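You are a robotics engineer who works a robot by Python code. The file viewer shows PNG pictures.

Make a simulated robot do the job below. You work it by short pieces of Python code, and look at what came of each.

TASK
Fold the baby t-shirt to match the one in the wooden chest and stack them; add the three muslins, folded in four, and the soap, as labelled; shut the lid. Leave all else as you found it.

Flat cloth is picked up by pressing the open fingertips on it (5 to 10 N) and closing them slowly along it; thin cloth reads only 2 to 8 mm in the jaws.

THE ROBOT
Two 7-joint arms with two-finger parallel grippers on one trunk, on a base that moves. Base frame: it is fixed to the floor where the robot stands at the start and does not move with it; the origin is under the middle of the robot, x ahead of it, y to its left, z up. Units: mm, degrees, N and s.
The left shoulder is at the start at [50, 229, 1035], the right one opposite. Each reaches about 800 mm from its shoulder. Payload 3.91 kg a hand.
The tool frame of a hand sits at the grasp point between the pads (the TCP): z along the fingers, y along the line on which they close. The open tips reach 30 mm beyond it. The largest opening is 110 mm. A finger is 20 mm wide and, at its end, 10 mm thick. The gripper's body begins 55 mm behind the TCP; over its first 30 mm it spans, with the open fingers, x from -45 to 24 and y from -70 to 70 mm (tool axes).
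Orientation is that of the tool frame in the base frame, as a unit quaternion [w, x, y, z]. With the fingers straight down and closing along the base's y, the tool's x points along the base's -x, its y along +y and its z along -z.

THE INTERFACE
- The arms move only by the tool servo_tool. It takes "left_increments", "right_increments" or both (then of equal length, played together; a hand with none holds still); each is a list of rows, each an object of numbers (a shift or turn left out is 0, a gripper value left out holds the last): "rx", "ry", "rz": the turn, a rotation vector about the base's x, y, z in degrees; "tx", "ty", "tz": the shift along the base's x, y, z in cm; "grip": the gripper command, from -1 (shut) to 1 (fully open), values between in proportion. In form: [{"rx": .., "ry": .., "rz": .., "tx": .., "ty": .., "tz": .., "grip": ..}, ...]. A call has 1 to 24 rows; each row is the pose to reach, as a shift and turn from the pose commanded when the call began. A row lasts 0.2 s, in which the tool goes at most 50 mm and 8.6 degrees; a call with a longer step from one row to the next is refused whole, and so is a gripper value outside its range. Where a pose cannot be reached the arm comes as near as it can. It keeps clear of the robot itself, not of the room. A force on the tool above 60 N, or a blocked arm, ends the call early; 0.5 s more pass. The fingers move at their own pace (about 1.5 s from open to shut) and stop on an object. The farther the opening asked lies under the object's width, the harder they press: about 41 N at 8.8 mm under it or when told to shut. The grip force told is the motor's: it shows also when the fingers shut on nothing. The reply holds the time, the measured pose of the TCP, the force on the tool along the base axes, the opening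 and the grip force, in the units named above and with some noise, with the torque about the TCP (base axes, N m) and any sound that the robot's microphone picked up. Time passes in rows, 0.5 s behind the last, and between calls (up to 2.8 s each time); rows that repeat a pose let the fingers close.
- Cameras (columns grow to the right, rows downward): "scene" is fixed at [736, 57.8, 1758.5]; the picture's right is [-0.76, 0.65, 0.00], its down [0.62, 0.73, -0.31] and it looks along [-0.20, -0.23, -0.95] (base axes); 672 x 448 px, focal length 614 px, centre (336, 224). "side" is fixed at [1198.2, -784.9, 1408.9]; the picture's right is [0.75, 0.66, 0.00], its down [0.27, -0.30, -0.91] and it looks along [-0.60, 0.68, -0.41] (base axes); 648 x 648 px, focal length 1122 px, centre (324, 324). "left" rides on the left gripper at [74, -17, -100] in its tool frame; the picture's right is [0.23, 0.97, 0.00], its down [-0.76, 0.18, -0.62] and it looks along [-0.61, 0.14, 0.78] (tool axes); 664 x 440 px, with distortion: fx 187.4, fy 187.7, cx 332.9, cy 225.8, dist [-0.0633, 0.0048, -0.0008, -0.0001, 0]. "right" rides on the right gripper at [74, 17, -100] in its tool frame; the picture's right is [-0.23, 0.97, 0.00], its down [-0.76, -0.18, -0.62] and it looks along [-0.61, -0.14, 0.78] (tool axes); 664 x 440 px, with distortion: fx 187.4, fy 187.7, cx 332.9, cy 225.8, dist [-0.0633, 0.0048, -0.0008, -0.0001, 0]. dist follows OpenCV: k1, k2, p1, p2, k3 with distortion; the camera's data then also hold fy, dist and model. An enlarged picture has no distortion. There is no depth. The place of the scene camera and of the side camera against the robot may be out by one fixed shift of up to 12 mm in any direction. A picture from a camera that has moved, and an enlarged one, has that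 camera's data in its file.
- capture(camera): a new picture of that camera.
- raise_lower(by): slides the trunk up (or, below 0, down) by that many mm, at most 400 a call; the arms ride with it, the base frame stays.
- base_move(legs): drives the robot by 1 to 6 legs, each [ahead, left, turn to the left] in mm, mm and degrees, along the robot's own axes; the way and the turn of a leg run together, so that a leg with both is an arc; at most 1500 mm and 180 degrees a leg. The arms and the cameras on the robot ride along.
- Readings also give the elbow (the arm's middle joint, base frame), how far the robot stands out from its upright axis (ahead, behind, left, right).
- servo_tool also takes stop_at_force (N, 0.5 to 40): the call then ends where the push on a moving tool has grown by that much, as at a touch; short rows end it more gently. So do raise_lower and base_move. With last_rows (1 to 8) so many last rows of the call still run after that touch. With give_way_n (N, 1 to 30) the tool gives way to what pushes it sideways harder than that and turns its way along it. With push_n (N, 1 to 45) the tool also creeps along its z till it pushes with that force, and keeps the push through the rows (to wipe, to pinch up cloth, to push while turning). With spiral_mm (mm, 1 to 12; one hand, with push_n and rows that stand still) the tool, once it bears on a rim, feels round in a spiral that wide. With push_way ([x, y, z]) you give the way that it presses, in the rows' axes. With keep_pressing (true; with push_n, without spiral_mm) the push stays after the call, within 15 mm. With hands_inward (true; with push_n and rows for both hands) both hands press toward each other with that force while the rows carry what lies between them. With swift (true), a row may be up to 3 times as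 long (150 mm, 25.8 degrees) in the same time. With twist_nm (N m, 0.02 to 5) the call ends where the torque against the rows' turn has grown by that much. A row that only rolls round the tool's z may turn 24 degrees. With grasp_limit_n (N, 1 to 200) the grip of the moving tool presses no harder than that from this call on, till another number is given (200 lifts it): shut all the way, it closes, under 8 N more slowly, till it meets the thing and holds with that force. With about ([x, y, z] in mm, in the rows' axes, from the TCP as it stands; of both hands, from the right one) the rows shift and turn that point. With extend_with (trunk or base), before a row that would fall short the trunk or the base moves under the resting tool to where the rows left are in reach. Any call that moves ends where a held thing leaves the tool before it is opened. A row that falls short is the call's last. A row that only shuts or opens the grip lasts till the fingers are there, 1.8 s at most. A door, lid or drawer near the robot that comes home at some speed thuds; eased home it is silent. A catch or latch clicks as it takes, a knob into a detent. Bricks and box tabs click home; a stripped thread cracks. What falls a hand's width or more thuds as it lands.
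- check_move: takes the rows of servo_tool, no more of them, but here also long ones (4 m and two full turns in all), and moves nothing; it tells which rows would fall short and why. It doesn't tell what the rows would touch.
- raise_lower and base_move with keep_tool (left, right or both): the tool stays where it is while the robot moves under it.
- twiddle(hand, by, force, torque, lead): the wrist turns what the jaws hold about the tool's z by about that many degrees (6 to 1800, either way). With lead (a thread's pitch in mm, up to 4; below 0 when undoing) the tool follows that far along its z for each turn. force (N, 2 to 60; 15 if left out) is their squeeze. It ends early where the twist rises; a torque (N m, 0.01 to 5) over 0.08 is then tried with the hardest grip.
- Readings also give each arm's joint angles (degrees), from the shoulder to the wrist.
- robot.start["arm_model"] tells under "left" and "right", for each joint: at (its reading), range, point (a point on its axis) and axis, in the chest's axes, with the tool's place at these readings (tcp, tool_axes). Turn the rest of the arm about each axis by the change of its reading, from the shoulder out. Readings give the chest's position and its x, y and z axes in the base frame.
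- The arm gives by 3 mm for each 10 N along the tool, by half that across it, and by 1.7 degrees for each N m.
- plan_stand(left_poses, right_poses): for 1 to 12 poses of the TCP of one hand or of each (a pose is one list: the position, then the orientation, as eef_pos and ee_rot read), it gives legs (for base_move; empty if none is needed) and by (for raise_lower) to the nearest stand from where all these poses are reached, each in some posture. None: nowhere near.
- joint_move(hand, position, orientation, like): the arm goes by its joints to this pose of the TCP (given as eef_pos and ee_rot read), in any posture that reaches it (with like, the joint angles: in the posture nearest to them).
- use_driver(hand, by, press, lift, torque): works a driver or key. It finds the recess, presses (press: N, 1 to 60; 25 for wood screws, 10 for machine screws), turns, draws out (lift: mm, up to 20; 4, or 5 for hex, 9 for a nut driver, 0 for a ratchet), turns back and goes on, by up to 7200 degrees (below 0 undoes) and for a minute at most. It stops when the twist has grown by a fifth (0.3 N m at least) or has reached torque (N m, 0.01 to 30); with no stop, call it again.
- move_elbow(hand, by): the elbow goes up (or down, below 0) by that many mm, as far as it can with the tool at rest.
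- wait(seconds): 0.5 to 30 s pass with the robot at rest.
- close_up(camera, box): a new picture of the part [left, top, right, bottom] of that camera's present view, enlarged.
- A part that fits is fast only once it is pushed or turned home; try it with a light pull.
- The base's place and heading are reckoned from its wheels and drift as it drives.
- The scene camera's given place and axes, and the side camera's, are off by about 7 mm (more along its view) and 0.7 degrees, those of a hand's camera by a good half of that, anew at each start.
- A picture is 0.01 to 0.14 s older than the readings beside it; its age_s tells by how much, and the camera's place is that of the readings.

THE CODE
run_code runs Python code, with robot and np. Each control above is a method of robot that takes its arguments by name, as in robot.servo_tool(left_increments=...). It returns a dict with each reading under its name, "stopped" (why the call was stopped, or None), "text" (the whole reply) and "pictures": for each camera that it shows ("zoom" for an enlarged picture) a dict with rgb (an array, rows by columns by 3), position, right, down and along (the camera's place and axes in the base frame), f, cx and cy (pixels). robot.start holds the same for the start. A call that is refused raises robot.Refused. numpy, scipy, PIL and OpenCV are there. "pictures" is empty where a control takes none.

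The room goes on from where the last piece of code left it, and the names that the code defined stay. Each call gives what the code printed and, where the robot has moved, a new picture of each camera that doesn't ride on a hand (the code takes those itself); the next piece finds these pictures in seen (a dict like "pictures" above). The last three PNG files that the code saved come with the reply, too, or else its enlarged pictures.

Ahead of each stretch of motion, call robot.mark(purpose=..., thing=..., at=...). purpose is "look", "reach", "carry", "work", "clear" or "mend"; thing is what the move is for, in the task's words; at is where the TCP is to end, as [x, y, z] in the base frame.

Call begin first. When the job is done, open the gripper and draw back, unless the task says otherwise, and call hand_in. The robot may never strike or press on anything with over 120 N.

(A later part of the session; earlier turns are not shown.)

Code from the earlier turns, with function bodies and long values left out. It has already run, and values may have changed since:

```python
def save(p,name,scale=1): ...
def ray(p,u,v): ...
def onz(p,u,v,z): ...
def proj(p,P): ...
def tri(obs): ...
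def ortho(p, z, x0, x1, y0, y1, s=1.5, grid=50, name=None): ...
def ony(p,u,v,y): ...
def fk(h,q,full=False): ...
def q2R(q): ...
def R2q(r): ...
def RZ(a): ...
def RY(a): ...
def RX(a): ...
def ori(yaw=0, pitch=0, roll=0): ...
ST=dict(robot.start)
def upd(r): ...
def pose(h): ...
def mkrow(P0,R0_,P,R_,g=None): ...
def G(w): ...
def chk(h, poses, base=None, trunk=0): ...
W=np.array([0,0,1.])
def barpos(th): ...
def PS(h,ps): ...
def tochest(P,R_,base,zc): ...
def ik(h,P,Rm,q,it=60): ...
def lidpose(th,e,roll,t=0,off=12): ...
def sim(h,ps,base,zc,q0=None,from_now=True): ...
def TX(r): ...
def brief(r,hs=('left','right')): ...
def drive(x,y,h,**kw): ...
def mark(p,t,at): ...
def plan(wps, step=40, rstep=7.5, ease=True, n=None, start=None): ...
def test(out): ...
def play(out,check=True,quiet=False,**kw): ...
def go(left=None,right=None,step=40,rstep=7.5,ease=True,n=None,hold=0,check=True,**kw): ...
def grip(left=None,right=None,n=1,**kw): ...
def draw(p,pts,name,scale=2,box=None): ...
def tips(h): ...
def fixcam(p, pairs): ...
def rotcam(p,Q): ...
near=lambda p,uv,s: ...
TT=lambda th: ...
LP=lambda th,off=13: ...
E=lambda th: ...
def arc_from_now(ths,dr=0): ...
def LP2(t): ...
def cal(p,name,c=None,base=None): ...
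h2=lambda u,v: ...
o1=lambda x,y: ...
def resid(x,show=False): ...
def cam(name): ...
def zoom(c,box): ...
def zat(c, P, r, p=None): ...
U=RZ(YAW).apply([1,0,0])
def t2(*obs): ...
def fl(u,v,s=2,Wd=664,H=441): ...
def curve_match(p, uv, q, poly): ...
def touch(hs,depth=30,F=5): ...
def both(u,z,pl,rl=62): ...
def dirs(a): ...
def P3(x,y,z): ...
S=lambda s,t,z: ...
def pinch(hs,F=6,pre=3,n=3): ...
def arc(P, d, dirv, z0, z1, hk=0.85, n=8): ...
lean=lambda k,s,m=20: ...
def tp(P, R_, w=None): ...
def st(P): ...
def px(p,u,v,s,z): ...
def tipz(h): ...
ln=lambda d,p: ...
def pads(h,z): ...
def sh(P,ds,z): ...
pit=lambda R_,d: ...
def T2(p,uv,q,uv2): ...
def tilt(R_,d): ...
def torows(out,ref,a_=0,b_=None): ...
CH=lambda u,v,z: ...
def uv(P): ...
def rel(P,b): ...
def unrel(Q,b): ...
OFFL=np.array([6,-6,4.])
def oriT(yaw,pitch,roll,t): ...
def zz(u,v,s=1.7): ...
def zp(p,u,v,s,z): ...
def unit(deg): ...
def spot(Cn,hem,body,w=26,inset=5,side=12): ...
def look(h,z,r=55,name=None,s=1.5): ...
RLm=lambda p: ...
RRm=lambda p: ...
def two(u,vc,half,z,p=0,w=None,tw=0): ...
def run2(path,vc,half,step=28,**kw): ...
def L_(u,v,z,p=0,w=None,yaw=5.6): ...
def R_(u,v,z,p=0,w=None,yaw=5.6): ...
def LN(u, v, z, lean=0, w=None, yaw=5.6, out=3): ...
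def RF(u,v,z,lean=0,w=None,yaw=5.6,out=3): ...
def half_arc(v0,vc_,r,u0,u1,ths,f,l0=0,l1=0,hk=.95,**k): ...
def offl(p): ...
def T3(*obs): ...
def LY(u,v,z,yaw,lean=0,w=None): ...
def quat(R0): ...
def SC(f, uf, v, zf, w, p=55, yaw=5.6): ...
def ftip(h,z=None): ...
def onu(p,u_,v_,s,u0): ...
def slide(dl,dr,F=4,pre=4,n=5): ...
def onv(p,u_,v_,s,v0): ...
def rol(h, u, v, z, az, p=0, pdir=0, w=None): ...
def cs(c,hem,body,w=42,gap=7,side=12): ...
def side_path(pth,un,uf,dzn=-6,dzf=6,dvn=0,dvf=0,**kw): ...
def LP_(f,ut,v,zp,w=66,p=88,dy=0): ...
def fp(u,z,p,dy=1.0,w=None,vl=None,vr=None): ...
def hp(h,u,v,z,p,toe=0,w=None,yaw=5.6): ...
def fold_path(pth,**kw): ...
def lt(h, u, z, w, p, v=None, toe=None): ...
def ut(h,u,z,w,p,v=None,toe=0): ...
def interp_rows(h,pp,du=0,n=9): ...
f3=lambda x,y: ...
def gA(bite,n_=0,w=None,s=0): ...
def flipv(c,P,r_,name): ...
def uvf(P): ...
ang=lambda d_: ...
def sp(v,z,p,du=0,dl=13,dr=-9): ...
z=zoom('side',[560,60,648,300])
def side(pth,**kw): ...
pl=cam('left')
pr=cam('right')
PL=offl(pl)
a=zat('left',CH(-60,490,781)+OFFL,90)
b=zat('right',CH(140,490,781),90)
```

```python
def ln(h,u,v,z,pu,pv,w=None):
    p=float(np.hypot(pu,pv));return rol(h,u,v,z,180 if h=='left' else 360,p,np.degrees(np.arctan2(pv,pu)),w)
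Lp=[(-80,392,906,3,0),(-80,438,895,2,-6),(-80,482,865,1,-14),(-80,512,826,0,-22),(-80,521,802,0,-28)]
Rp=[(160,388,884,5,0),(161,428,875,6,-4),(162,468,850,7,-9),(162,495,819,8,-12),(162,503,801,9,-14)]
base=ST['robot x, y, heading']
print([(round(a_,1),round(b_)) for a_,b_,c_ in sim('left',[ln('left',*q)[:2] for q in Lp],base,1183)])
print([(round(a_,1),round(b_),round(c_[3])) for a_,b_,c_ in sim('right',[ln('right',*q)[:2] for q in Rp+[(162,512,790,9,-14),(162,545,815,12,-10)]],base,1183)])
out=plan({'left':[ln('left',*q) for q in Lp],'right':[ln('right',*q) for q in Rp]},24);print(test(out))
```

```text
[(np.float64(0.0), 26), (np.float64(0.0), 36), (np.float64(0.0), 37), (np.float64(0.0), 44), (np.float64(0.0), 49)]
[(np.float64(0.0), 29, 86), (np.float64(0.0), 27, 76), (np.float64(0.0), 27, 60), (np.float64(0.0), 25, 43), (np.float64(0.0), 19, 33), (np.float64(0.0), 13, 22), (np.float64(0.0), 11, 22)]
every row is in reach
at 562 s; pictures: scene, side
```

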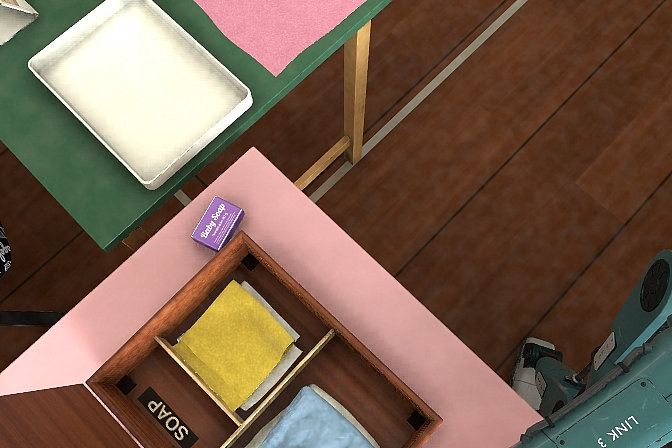

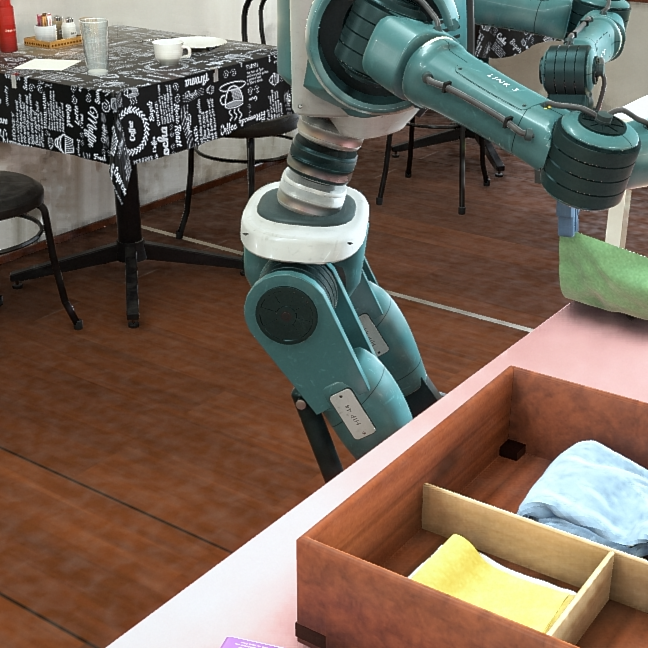

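```python
Lp=[(-80,398,900,3,0),(-80,440,893,2,-6),(-80,483,865,1,-14),(-80,512,826,0,-22),(-80,521,802,0,-28)]
Rp=[(160,394,880,5,0),(161,430,873,6,-4),(162,469,850,7,-9),(162,495,819,8,-12),(162,503,801,9,-14)]
mark('work','green muslin',ln('right',162,510,791,9,-14)[0])
r=go(left=[ln('left',*q) for q in Lp],right=[ln('right',*q) for q in Rp],step=24)
a=zat('left',CH(-70,475,785)+OFFL,85);save(a,'l.png',1.5)
b=zat('right',CH(155,470,785),85);save(b,'r.png',1.5)
z=zat('side',CH(-60,470,790),100);save(z,'s.png')
```

```text
t=565.0 stopped=None base=[207.6, 408.5, 35.2] chestz=1182
  left pos=[500.4, 678.4, 831.7] w=1.5 gf=40.9 F=[-0.6, -0.3, 0.2] q=[63, 33, -88, 95, 92, -65, 27]
  right pos=[733.4, 682.3, 830.4] w=1.9 gf=40.6 F=[0.7, -2.2, -0.3] q=[70, -3, -84, 34, 59, -88, -110]
  left joints allow a turn about the tool's z of: [190.0, -140.0] | right joints allow a turn about the tool's z of: [290.0, -60.0] | stops so far: 1
at 565 s; pictures: scene, side, l.png, r.png, s.png
```

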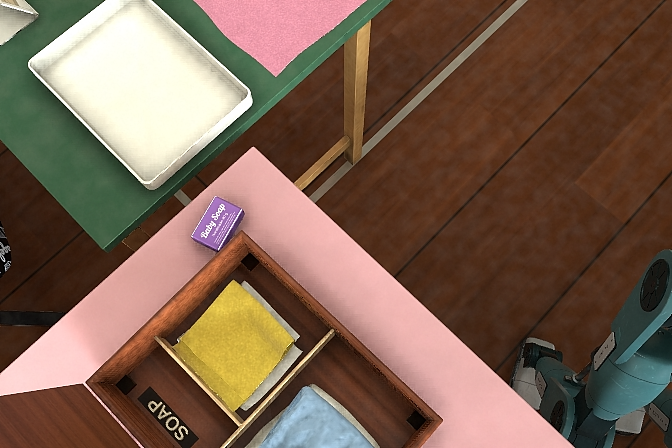

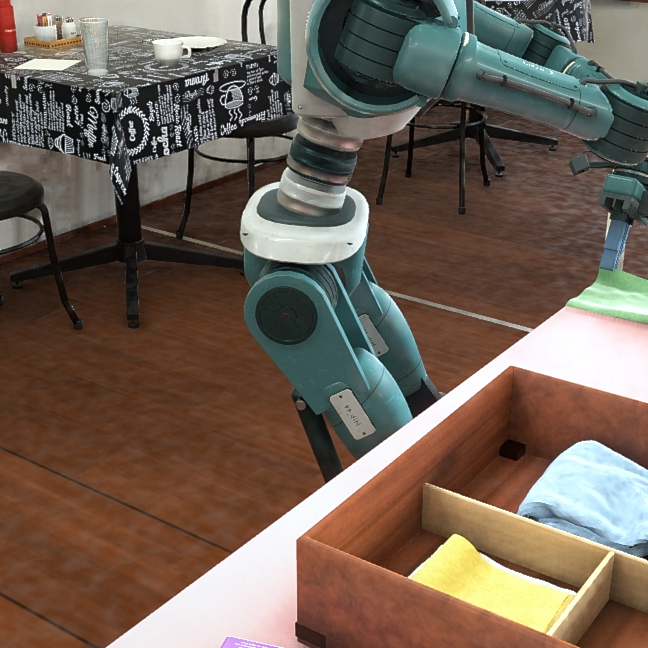

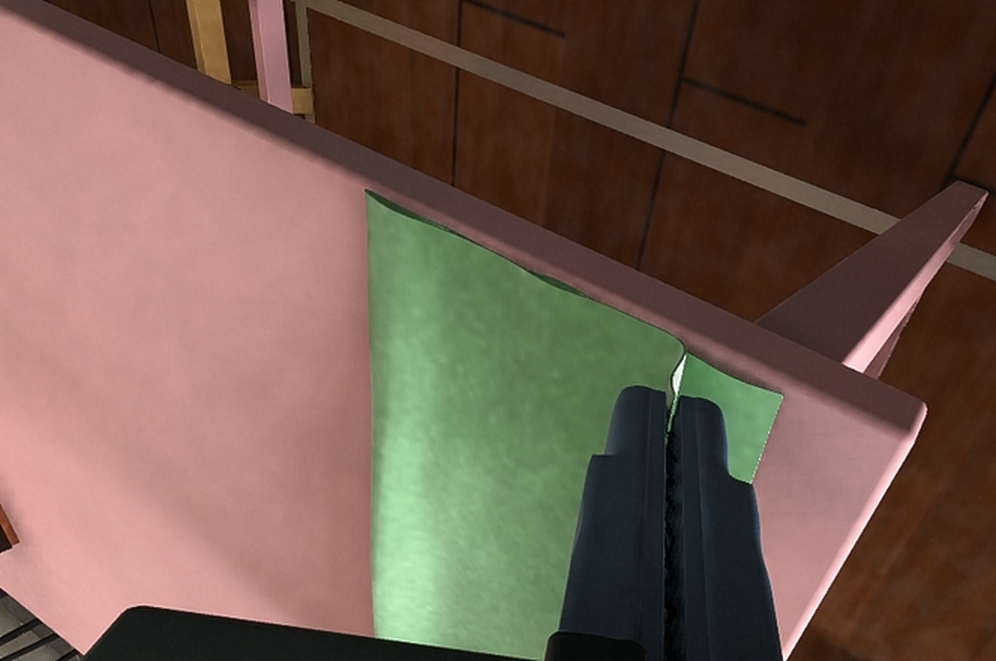

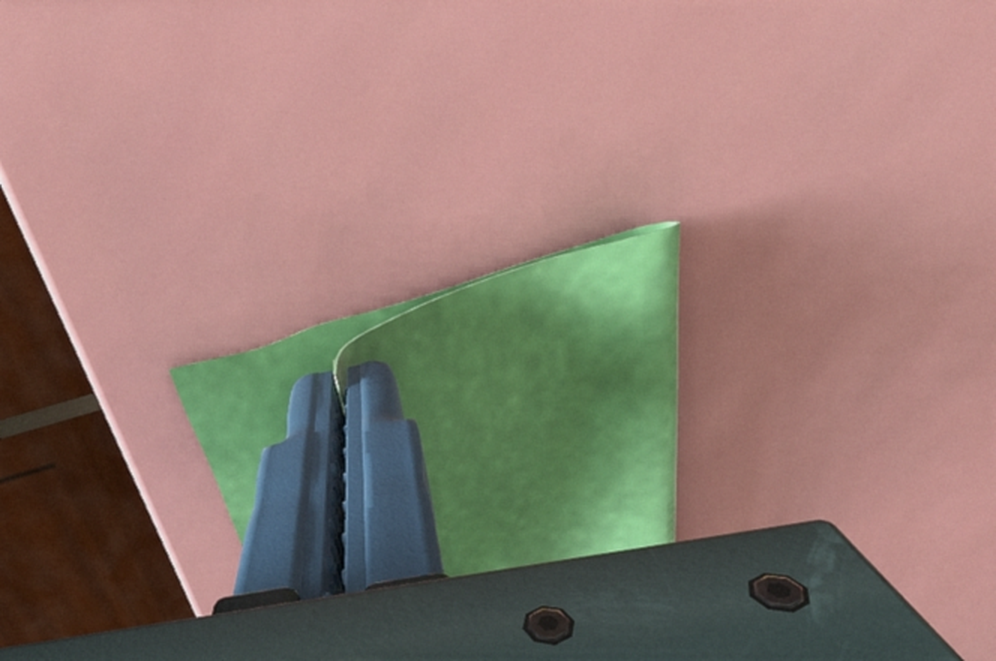

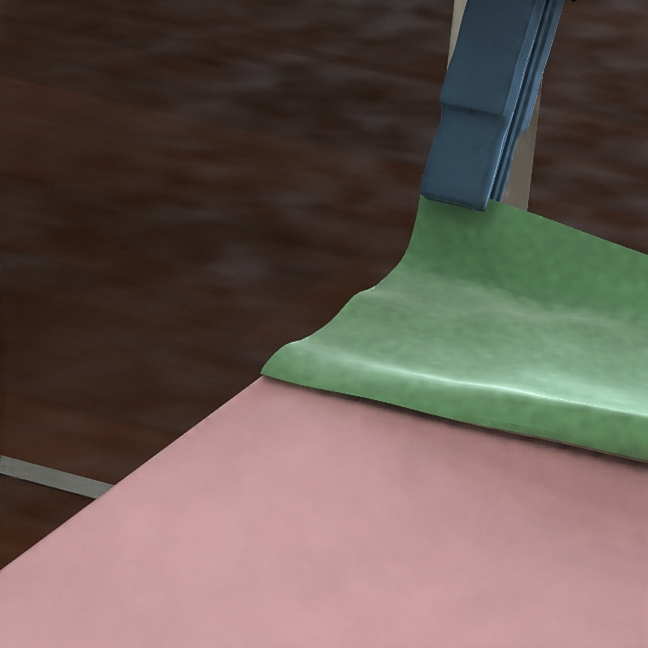

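```python
A_=offl(a)
print('L fold',uv(px(A_,366,192,1.5,783)),uv(px(A_,373,600,1.5,783)),'corner',uv(px(A_,782,394,1.5,780.5)),'edge',uv(px(A_,912,432,1.5,780)))
print([onu(A_,x,y,1.5,-91) for x,y in [(668,432),(674,380),(686,350),(660,328),(600,300)]])
print('R fold',uv(px(b,680,224,1.5,783)),uv(px(b,677,530,1.5,783)),'corner',uv(px(b,171,370,1.5,780.5)))
print([onu(b,x,y,1.5,174) for x,y in [(345,415),(335,375),(340,350),(370,328),(450,293)]])
print(uv(tipz('left')-OFFL-30*W),uv(tipz('right')-30*W))
```

```text
L fold (-96, 413, 783) (80, 402, 783) corner (-90, 541, 780) edge (-94, 571, 780)
[(-91, 530, 818), (-91, 520, 798), (-91, 515, 782), (-91, 505, 776), (-91, 486, 775)]
R fold (175, 403, 783) (76, 403, 783) corner (178, 545, 780)
[(174, 511, 842), (174, 508, 817), (174, 503, 798), (174, 493, 786), (174, 466, 775)]
(-80, 522, 801) (163, 503, 802)
at 565 s; pictures: none, as the robot has not moved
```

```python
r=go(left=[ln('left',-80,530,790,0,-30)],right=[ln('right',162,514,790,10,-13)],step=9)
mark('clear','green muslin',ln('right',162,545,840,14,-4)[0])
r=grip(left=12,right=13)
Lp=[(-80,540,792,0,-30),(-80,552,802,0,-28),(-84,556,835,4,-18)]
Rp=[(162,524,791,11,-11),(162,538,798,12,-9),(160,545,835,14,-4)]
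r=go(left=[ln('left',*q) for q in Lp],right=[ln('right',*q) for q in Rp],step=12)
a=zat('left',CH(-50,490,785)+OFFL,90);save(a,'l.png',1.5)
b=zat('right',CH(140,490,785),90);save(b,'r.png',1.5)
z=zat('side',CH(-60,480,790),100);save(z,'s.png')
```

```text
t=565.9 stopped=None base=[207.6, 408.4, 35.2] chestz=1182
  left pos=[499.3, 686.9, 820.5] w=1.5 gf=41.5 F=[-0.5, -0.3, 0.3] q=[62, 34, -87, 93, 93, -64, 22]
  right pos=[731.7, 692.0, 818.3] w=1.9 gf=41.4 F=[0.7, -1.9, -0.4] q=[70, -6, -84, 29, 59, -84, -112]
  left joints allow a turn about the tool's z of: [190.0, -150.0] | right joints allow a turn about the tool's z of: [290.0, -60.0] | stops so far: 1
t=566.6 stopped=None base=[207.6, 408.5, 35.2] chestz=1182
  left pos=[499.1, 687.0, 820.5] w=11.5 gf=0.1 F=[-0.6, 0.2, 0.0] q=[61, 34, -87, 93, 94, -64, 22]
  right pos=[731.9, 691.9, 818.3] w=12.8 gf=0.1 F=[0.7, -1.8, -0.5] q=[70, -6, -84, 29, 59, -84, -112]
  left joints allow a turn about the tool's z of: [190.0, -150.0] | right joints allow a turn about the tool's z of: [290.0, -60.0] | stops so far: 1
t=568.5 stopped=None base=[207.6, 408.4, 35.2] chestz=1183
  left pos=[491.4, 707.8, 867.2] w=11.5 gf=0.0 F=[-0.7, -0.3, -0.1] q=[69, 38, -88, 104, 84, -70, 34]
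  right pos=[723.9, 718.9, 864.2] w=12.8 gf=0.1 F=[0.4, -1.6, -0.2] q=[73, 0, -84, 46, 59, -83, -102]
  left joints allow a turn about the tool's z of: [200.0, -140.0] | right joints allow a turn about the tool's z of: [290.0, -70.0] | stops so far: 1
at 568 s; pictures: scene, side, l.png, r.png, s.png
```

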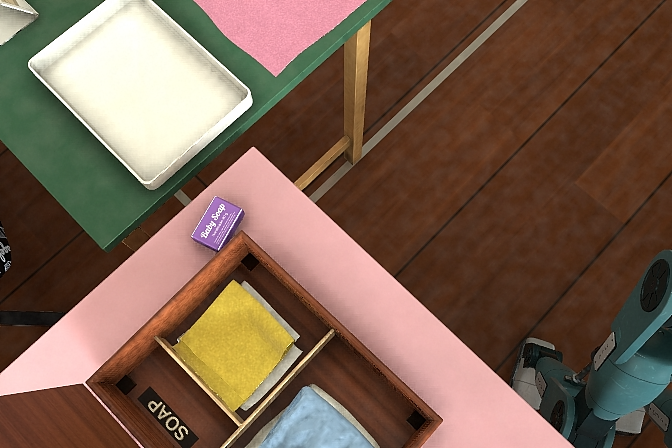

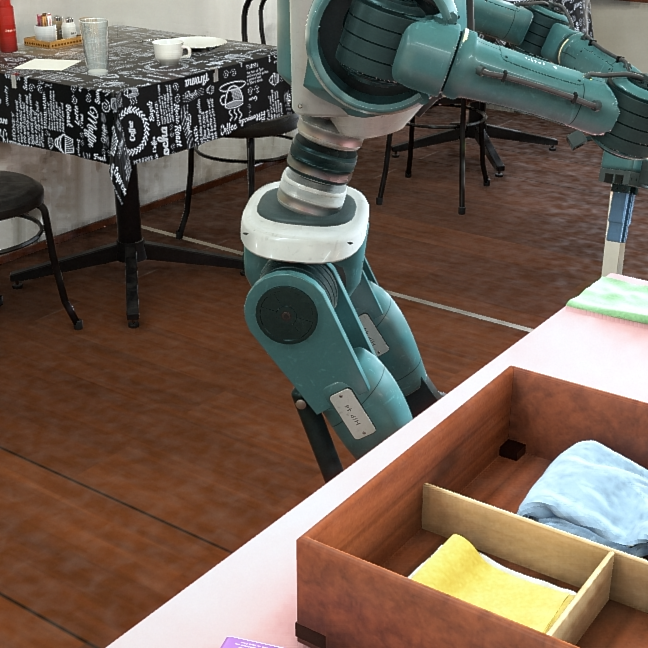

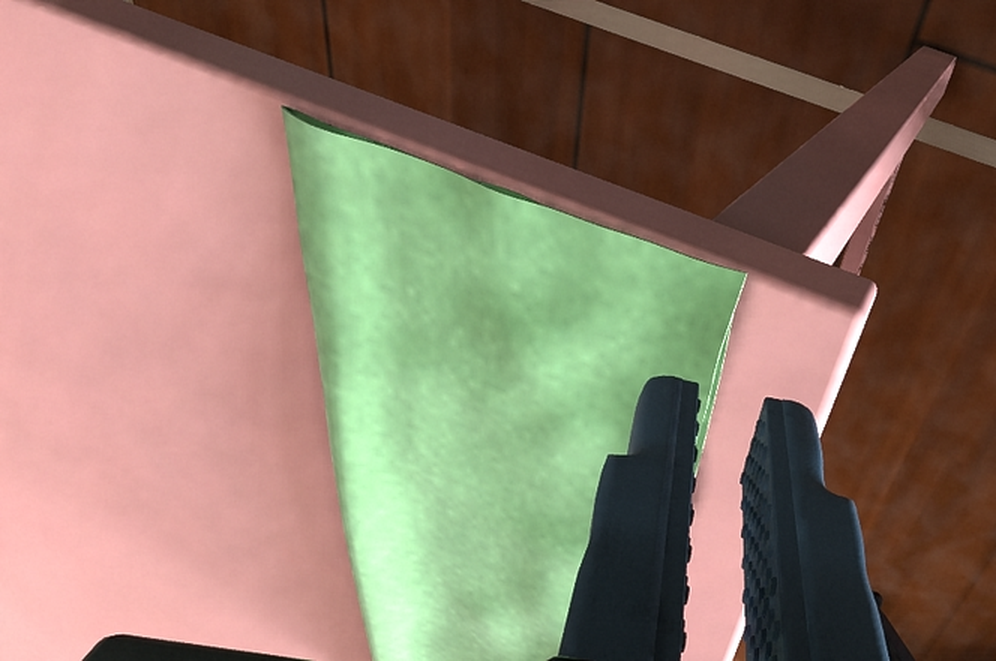

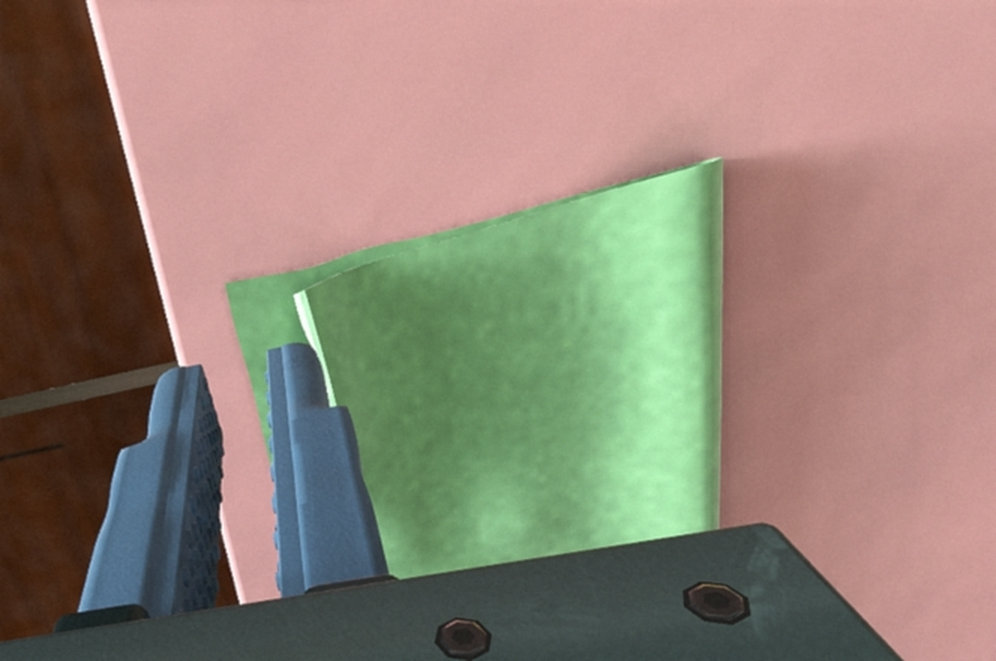

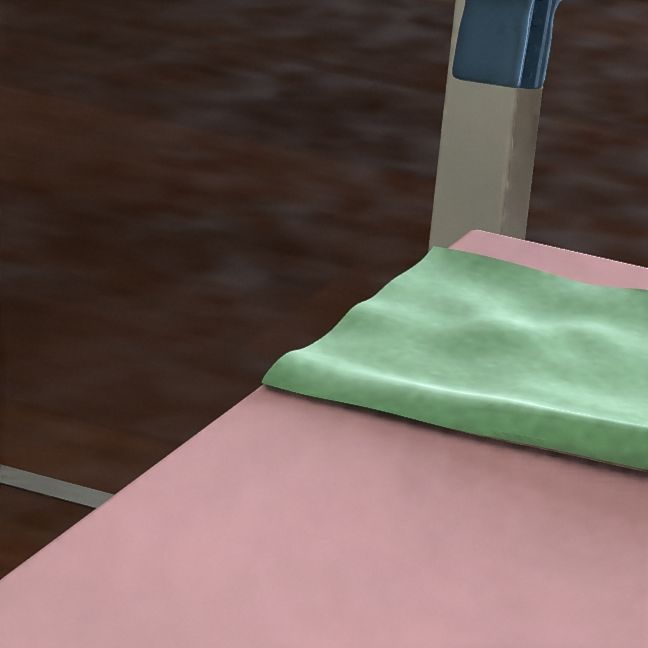

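```python
b2=zat('right',CH(165,525,787),28);save(b2,'r.png',1.5)
a2=zat('left',CH(150,525,787)+OFFL,50);save(a2,'l.png',1.5)
print(uv(px(b,297,293,1.5,790)),uv(px(b,227,284,1.5,780.5)),uv(px(b,722,158,1.5,783)),uv(b['position']))
A_=offl(a);print(uv(px(A_,283,107,1.5,783)),uv(px(A_,746,273,1.5,781)),uv(px(A_,864,307,1.5,780)),uv(px(A_,100,20,1.5,780)))
```

```text
(171, 529, 790) (176, 547, 780) (178, 413, 783) (196, 541, 981)
(-96, 412, 783) (-94, 543, 781) (-95, 573, 780) (-101, 354, 780)
at 568 s; pictures: r.png, l.png
```

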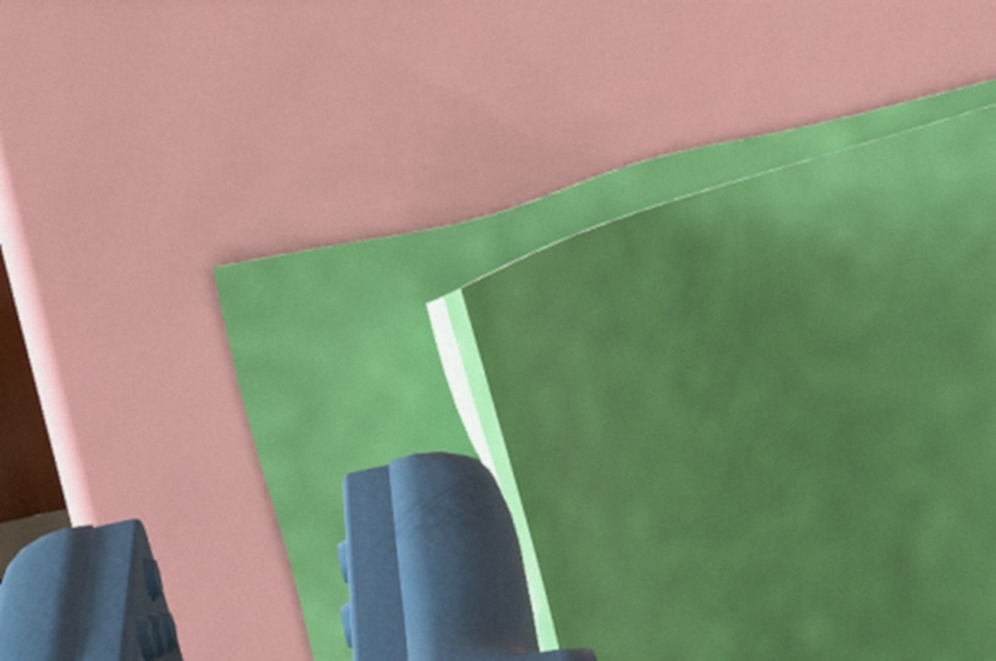

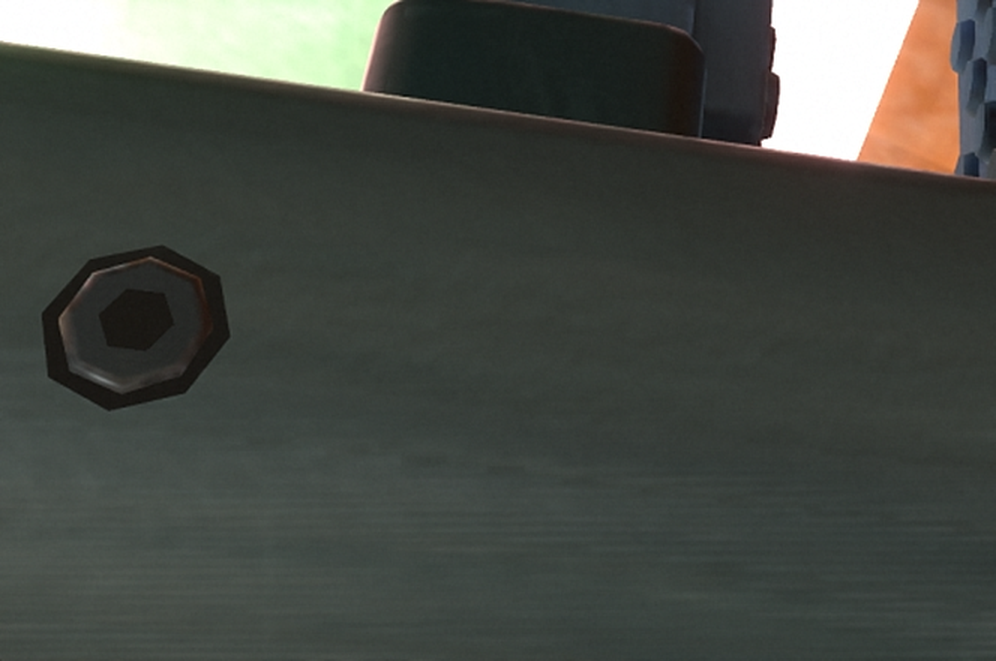

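```python
B=CH(-562,474,0)
mark('reach','green muslin',CH(-95,478,800))
r=drive(B[0],B[1],5.6)
print('base',uv(list(ST['robot x, y, heading'][:2])+[0]),uv(tipz('left')-OFFL-30*W),uv(tipz('right')-30*W))
VL,VR=531,424
Lw=[rol('left',-150,548,860,135,25,0,68),ut('left',-85,835,68,55)]
Rw=[rol('right',-40,415,865,315,25,0,68),ut('right',-85,835,68,55)]
out=plan({'left':Lw,'right':Rw},36);print(test(out))
r=play(out)
pl=zat('left',CH(-70,505,781)+OFFL,90);pr=zat('right',CH(-70,450,781),90)
save(pl,'l.png',1.5);save(pr,'r.png',1.5)
```

```text
t=571.1 stopped=None base=[25.1, 567.6, 4.7] chestz=1183
  left pos=[421.3, 683.1, 867.3] w=11.5 gf=0.1 F=[-0.6, 0.2, 0.4] q=[69, 37, -88, 104, 84, -70, 34]
  right pos=[628.5, 575.9, 864.1] w=12.8 gf=0.0 F=[-0.3, -1.8, -0.2] q=[73, 1, -84, 46, 59, -83, -103]
  stops so far: 1
base (-558, 465, 0) (-161, 539, 835) (48, 409, 835)
every row is in reach
t=574.3 stopped=None base=[24.9, 567.9, 4.7] chestz=1183
  left pos=[451.5, 668.8, 828.3] w=68.0 gf=0.2 F=[-0.8, 0.2, 0.0] q=[77, 16, -128, 112, 8, -86, 36]
  right pos=[455.4, 568.8, 824.6] w=67.8 gf=0.0 F=[0.4, -0.5, 1.8] q=[40, 24, -89, 110, -14, -85, 0]
  left joints allow a turn about the tool's z of: [180.0, -150.0] | right joints allow a turn about the tool's z of: [150.0, -230.0] | stops so far: 1
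at 574 s; pictures: scene, side, l.png, r.png
```

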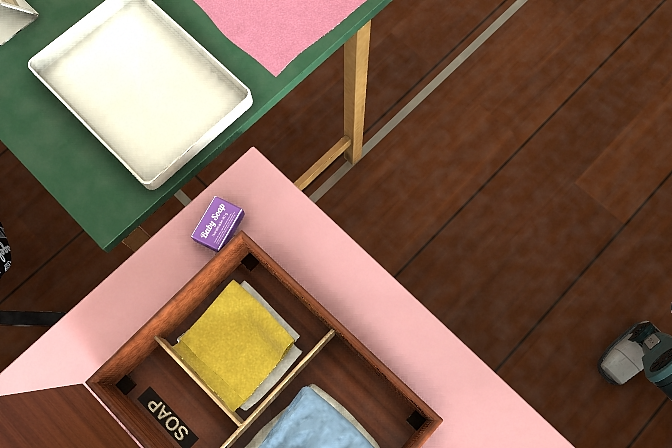

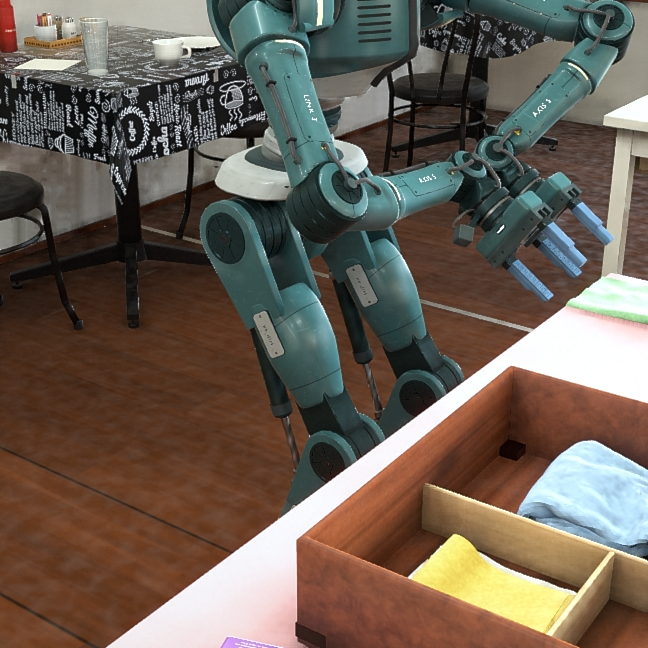

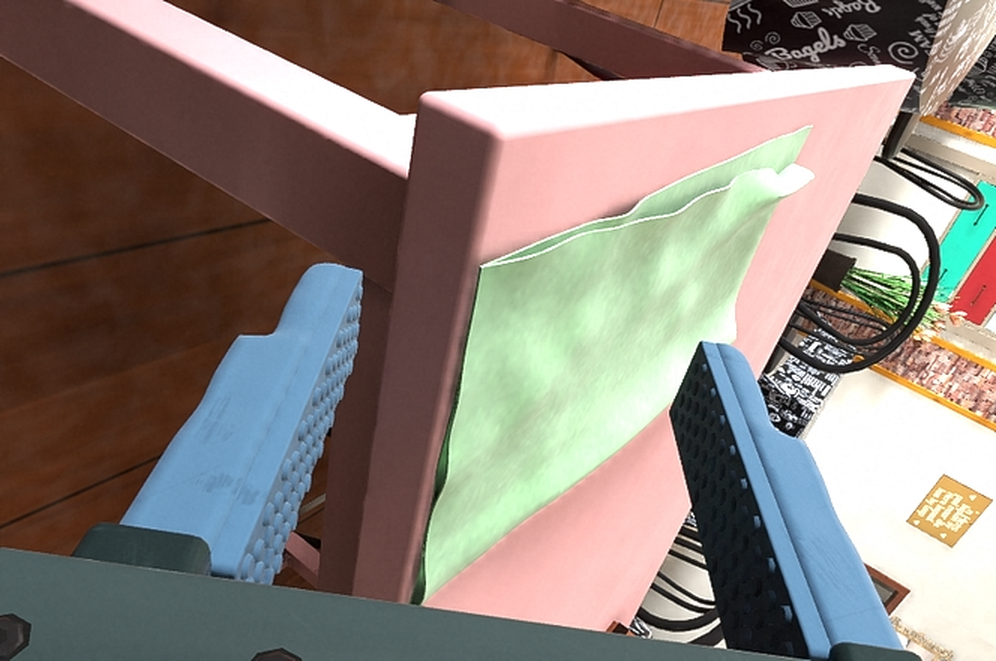

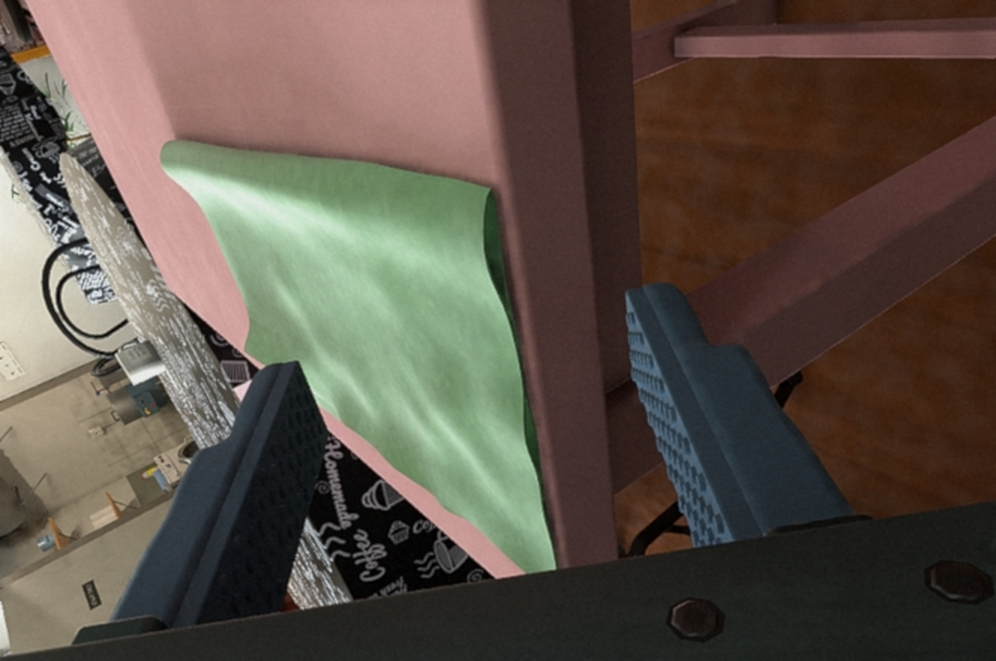

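```python
PL=offl(pl)
for zz_ in (778,780):
    print(zz_,'L edge',uv(px(PL,499,137,1.5,zz_)),uv(px(PL,440,450,1.5,zz_)),'corner',uv(px(PL,481,267,1.5,zz_+1.5)),'far',uv(px(PL,811,126,1.5,zz_+1)),'| R edge',uv(px(pr,490,100,1.5,zz_)),uv(px(pr,548,500,1.5,zz_)),'fold',uv(px(pr,492,188,1.5,zz_+3)))
print('edge by both',T3((PL,430,520,1.5),(pr,520,330,1.5)))
print('low edge L',uv(px(PL,421,97,1.5,759)),'R',uv(px(pr,572,100,1.5,759)))
```

```text
778 L edge (-88, 564, 778) (-88, 475, 778) corner (-87, 534, 780) far (198, 538, 779) | R edge (-89, 383, 778) (-80, 500, 778) fold (-88, 400, 781)
780 L edge (-91, 565, 780) (-91, 478, 780) corner (-90, 535, 782) far (188, 539, 781) | R edge (-92, 382, 780) (-83, 497, 780) fold (-91, 399, 783)
edge by both ((np.float64(-81.5), np.float64(439.6), np.float64(775.9)), [1.0, 1.0])
low edge L (-91, 566, 759) R (-92, 389, 759)
at 574 s; pictures: none, as the robot has not moved
```

```python
VL,VR=523,413
mark('work','green muslin',ut('left',-85,781,68,55)[0])
r=go(left=[ut('left',-62,805,68,55),ut('left',-56,783,68,55)],right=[ut('right',-62,806,68,55),ut('right',-56,784,68,55)],step=16)
r=slide(-28*U,-28*U,F=5,pre=3,n=4)
print([uv(q-OFFL) for q in ftip('left')],[uv(q) for q in ftip('right')])
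z=zat('side',CH(-90,470,785),100);save(z,'s.png')
pl=zat('left',CH(-95,520,778)+OFFL,60);pr=zat('right',CH(-95,415,778),60)
save(pl,'l.png',1.5);save(pr,'r.png',1.5)
```

```text
t=575.7 stopped=None base=[24.9, 567.9, 4.7] chestz=1183
  left pos=[481.6, 664.2, 776.6] w=68.0 gf=0.1 F=[-0.8, 0.3, 0.3] q=[69, 15, -126, 98, 4, -78, 34]
  right pos=[486.4, 559.8, 773.2] w=67.8 gf=0.1 F=[0.4, -0.6, 1.9] q=[39, 24, -89, 98, -16, -75, 3]
  left joints allow a turn about the tool's z of: [220.0, -150.0] | right joints allow a turn about the tool's z of: [170.0, -220.0] | stops so far: 1
t=577.5 stopped=None base=[24.9, 567.9, 4.7] chestz=1183
  left pos=[454.5, 661.4, 774.1] w=68.7 gf=2.1 F=[0.2, 0.3, 3.7] q=[67, 15, -126, 101, 1, -82, 35]
  right pos=[459.0, 557.7, 772.4] w=68.5 gf=1.5 F=[1.4, 0.0, 5.5] q=[36, 24, -90, 102, -20, -78, 4]
  left joints allow a turn about the tool's z of: [230.0, -200.0] | right joints allow a turn about the tool's z of: [160.0, -220.0] | stops so far: 1
[(-83, 533, 781), (-83, 513, 781)] [(-83, 403, 784), (-83, 423, 784)]
at 578 s; pictures: scene, side, s.png, l.png, r.png
```

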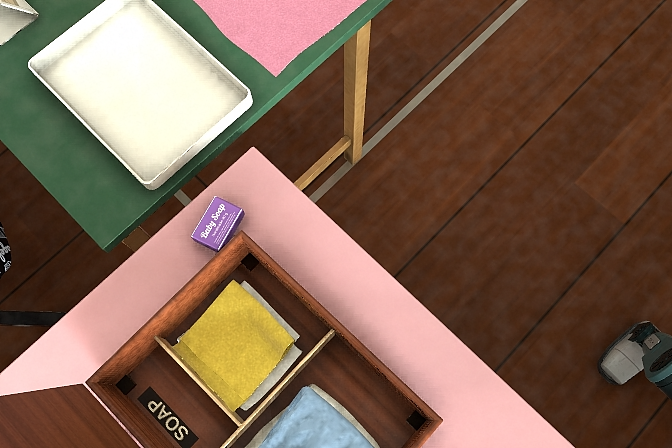

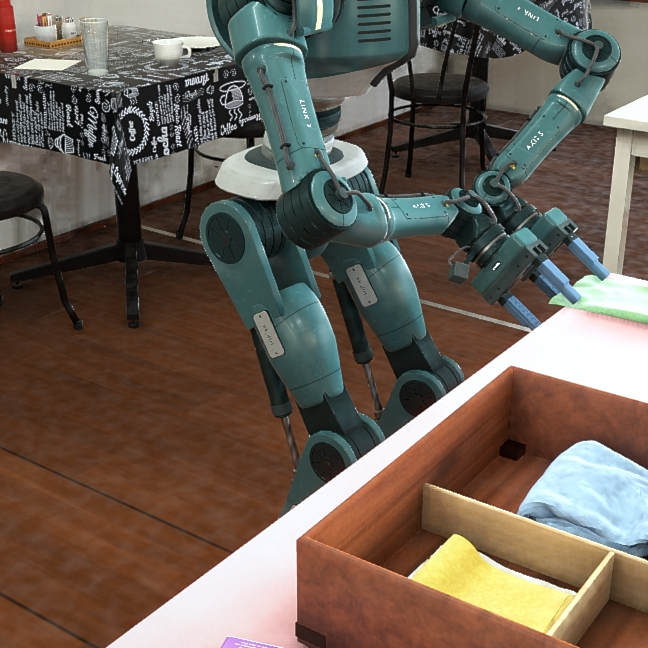

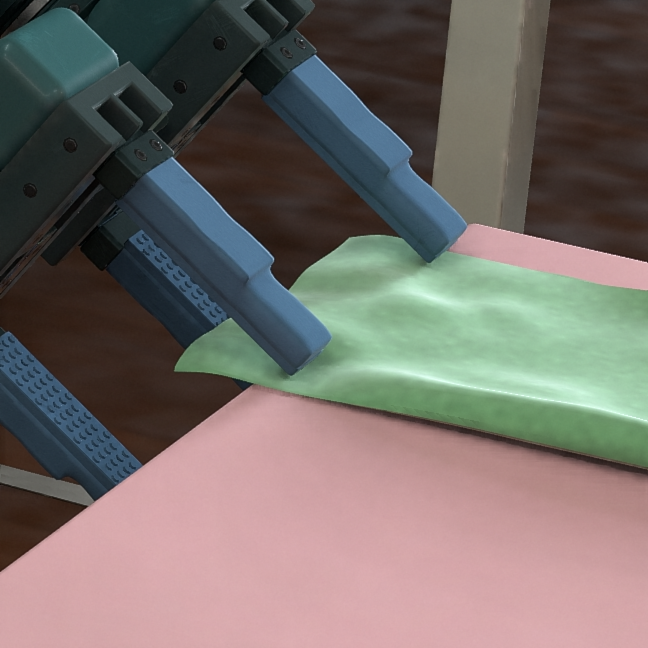

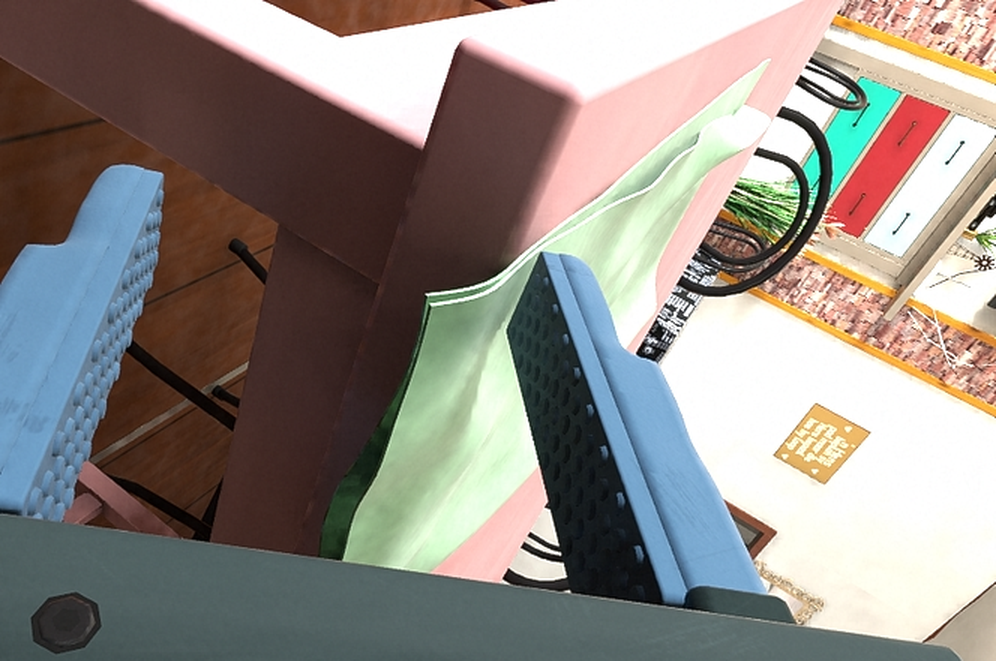

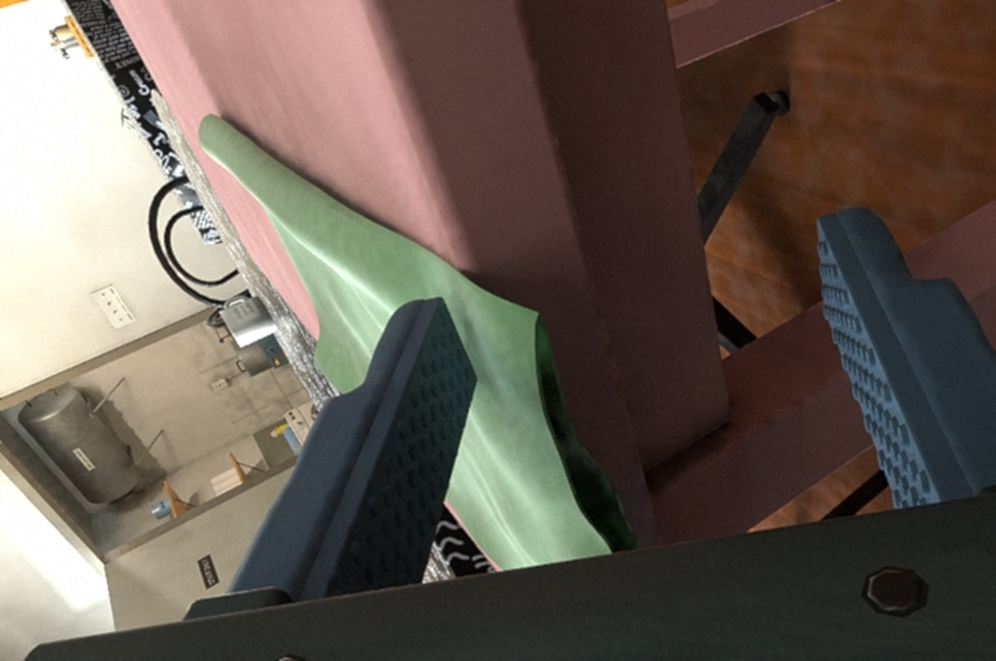

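```python
def scoop(E,cur,wend=12):
    pp=[cur,(E-19,738,66,72),(E-6,750,58,88),(E-5,765,42,88),(E-6,779,wend,88)]
    A=np.array(pp,float);t=np.r_[np.linspace(0,2,7)[1:],np.linspace(2,4,7)[1:]]
    rows=[[np.interp(x,range(5),A[:,k]) for k in range(4)] for x in t]
    return play({h:[lt(h,*q,toe=0) for q in rows] for h in ('left','right')})
mark('reach','green muslin',lt('left',-99,780,0,88,toe=0)[0])
r=scoop(-93,(-122,727,68,55))
z=zat('side',CH(-90,470,785),100);save(z,'s.png')
pl=look('left',782,40);pr=look('right',780,40)
```

```text
t=581.1 stopped=None base=[24.9, 567.9, 4.7] chestz=1182
  left pos=[452.1, 661.0, 788.1] w=12.2 gf=0.1 F=[-1.1, 0.6, -0.2] q=[48, 15, -121, 88, -40, -98, 34]
  right pos=[457.1, 557.1, 784.4] w=12.0 gf=0.1 F=[1.0, 0.5, 3.0] q=[32, 20, -99, 88, -58, -84, 24]
  left joints allow a turn about the tool's z of: [220.0, -150.0] | right joints allow a turn about the tool's z of: [150.0, -220.0] | stops so far: 1
at 581 s; pictures: scene, side, s.png, l.png, r.png
```

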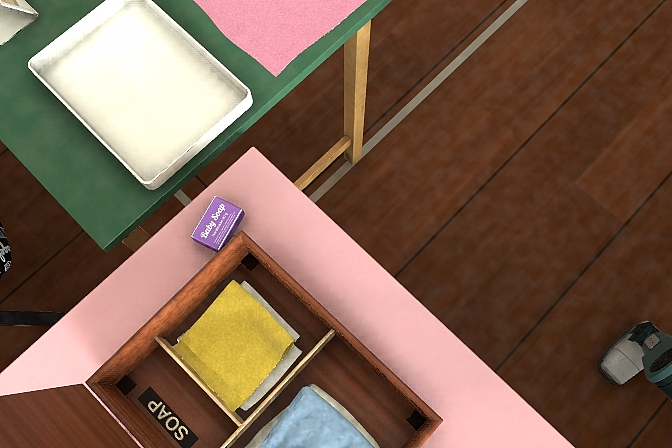

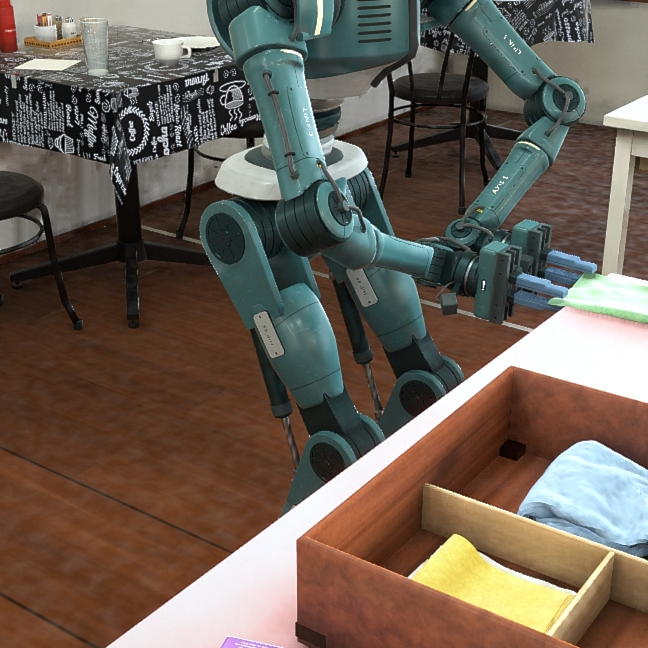

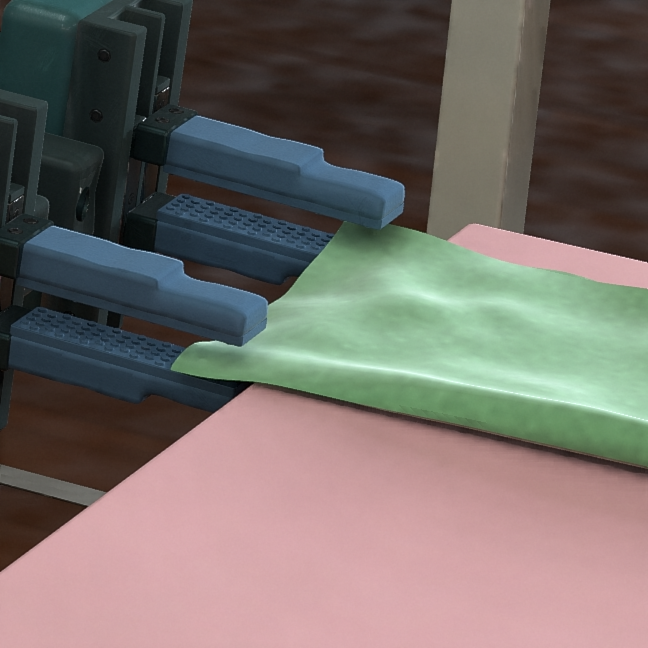

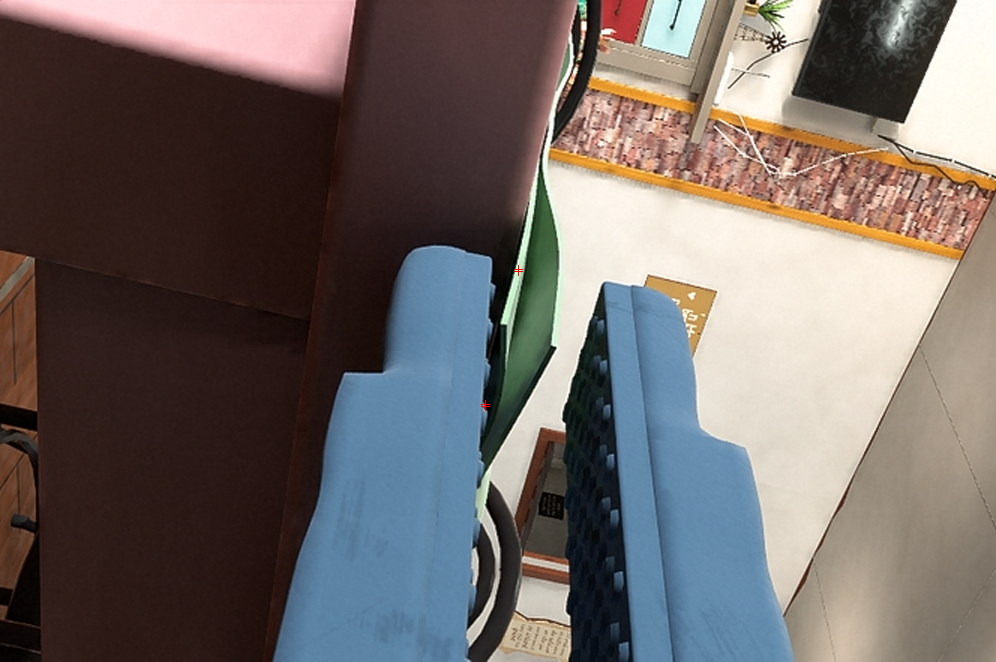

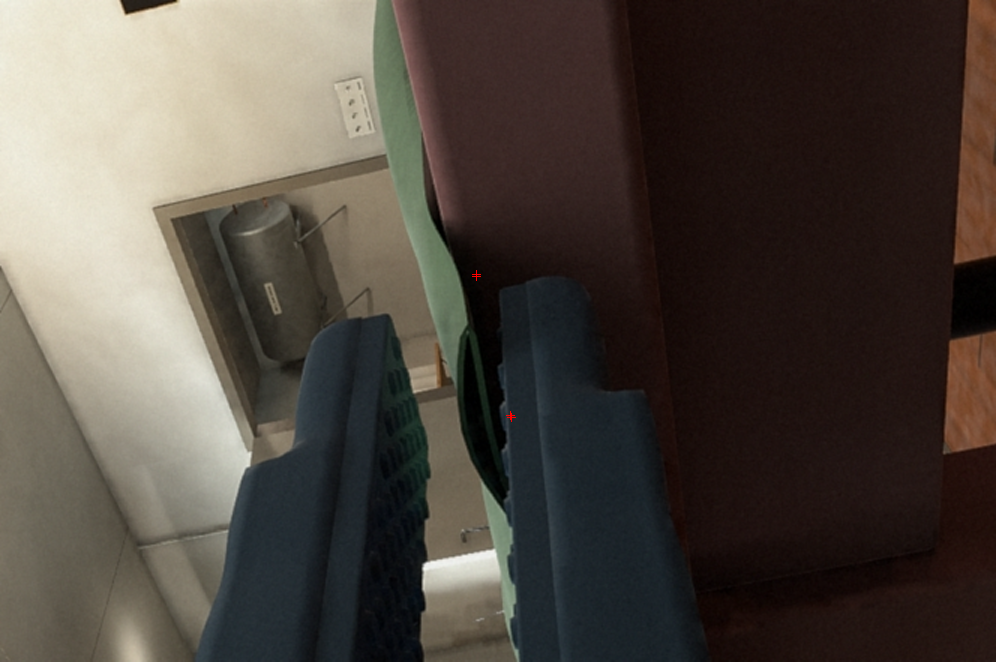

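```python
TOE=[0,0]
r=go(left=[lt('left',-99,782,0,88,toe=0)],right=[lt('right',-99,782,0,88,toe=0)],n=2,ease=False)
mark('work','green muslin',hp('left',-141,VL,978,10)[0])
if 1.2<ST['left_width']<4 and 1.2<ST['right_width']<4:
    r=fold_path([(-102,802,82),(-115,870,56),(-129,960,30),(-149,1036,14),(-141,978,10)],step=30)
    z=zat('side',CH(-135,470,860),190);save(z,'s.png',1.3)
    pl=zat('left',CH(-150,525,760)+OFFL,50);pr=zat('right',CH(-150,405,760),50)
    save(pl,'l.png',1.5);save(pr,'r.png',1.5)
```

```text
t=581.7 stopped=None base=[24.9, 567.9, 4.7] chestz=1183
  left pos=[452.2, 661.0, 787.2] w=2.1 gf=40.9 F=[-1.5, 1.2, -0.6] q=[48, 15, -121, 87, -40, -98, 34]
  right pos=[457.0, 557.0, 783.6] w=2.1 gf=41.0 F=[1.0, 0.4, 5.0] q=[32, 20, -99, 87, -59, -84, 24]
  left joints allow a turn about the tool's z of: [220.0, -150.0] | right joints allow a turn about the tool's z of: [150.0, -220.0] | stops so far: 1
t=585.0 stopped=None base=[24.9, 567.9, 4.7] chestz=1184
  left pos=[435.4, 659.2, 1010.7] w=2.1 gf=40.5 F=[-0.3, 0.6, 0.6] q=[85, 26, -82, 112, 78, -96, -5]
  right pos=[440.7, 556.4, 1006.1] w=2.1 gf=41.4 F=[-0.2, -1.2, -0.4] q=[78, 25, -75, 112, 73, -102, -7]
  left joints allow a turn about the tool's z of: [160.0, -180.0] | right joints allow a turn about the tool's z of: [180.0, -160.0] | stops so far: 1
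at 586 s; pictures: scene, side, s.png, l.png, r.png
```

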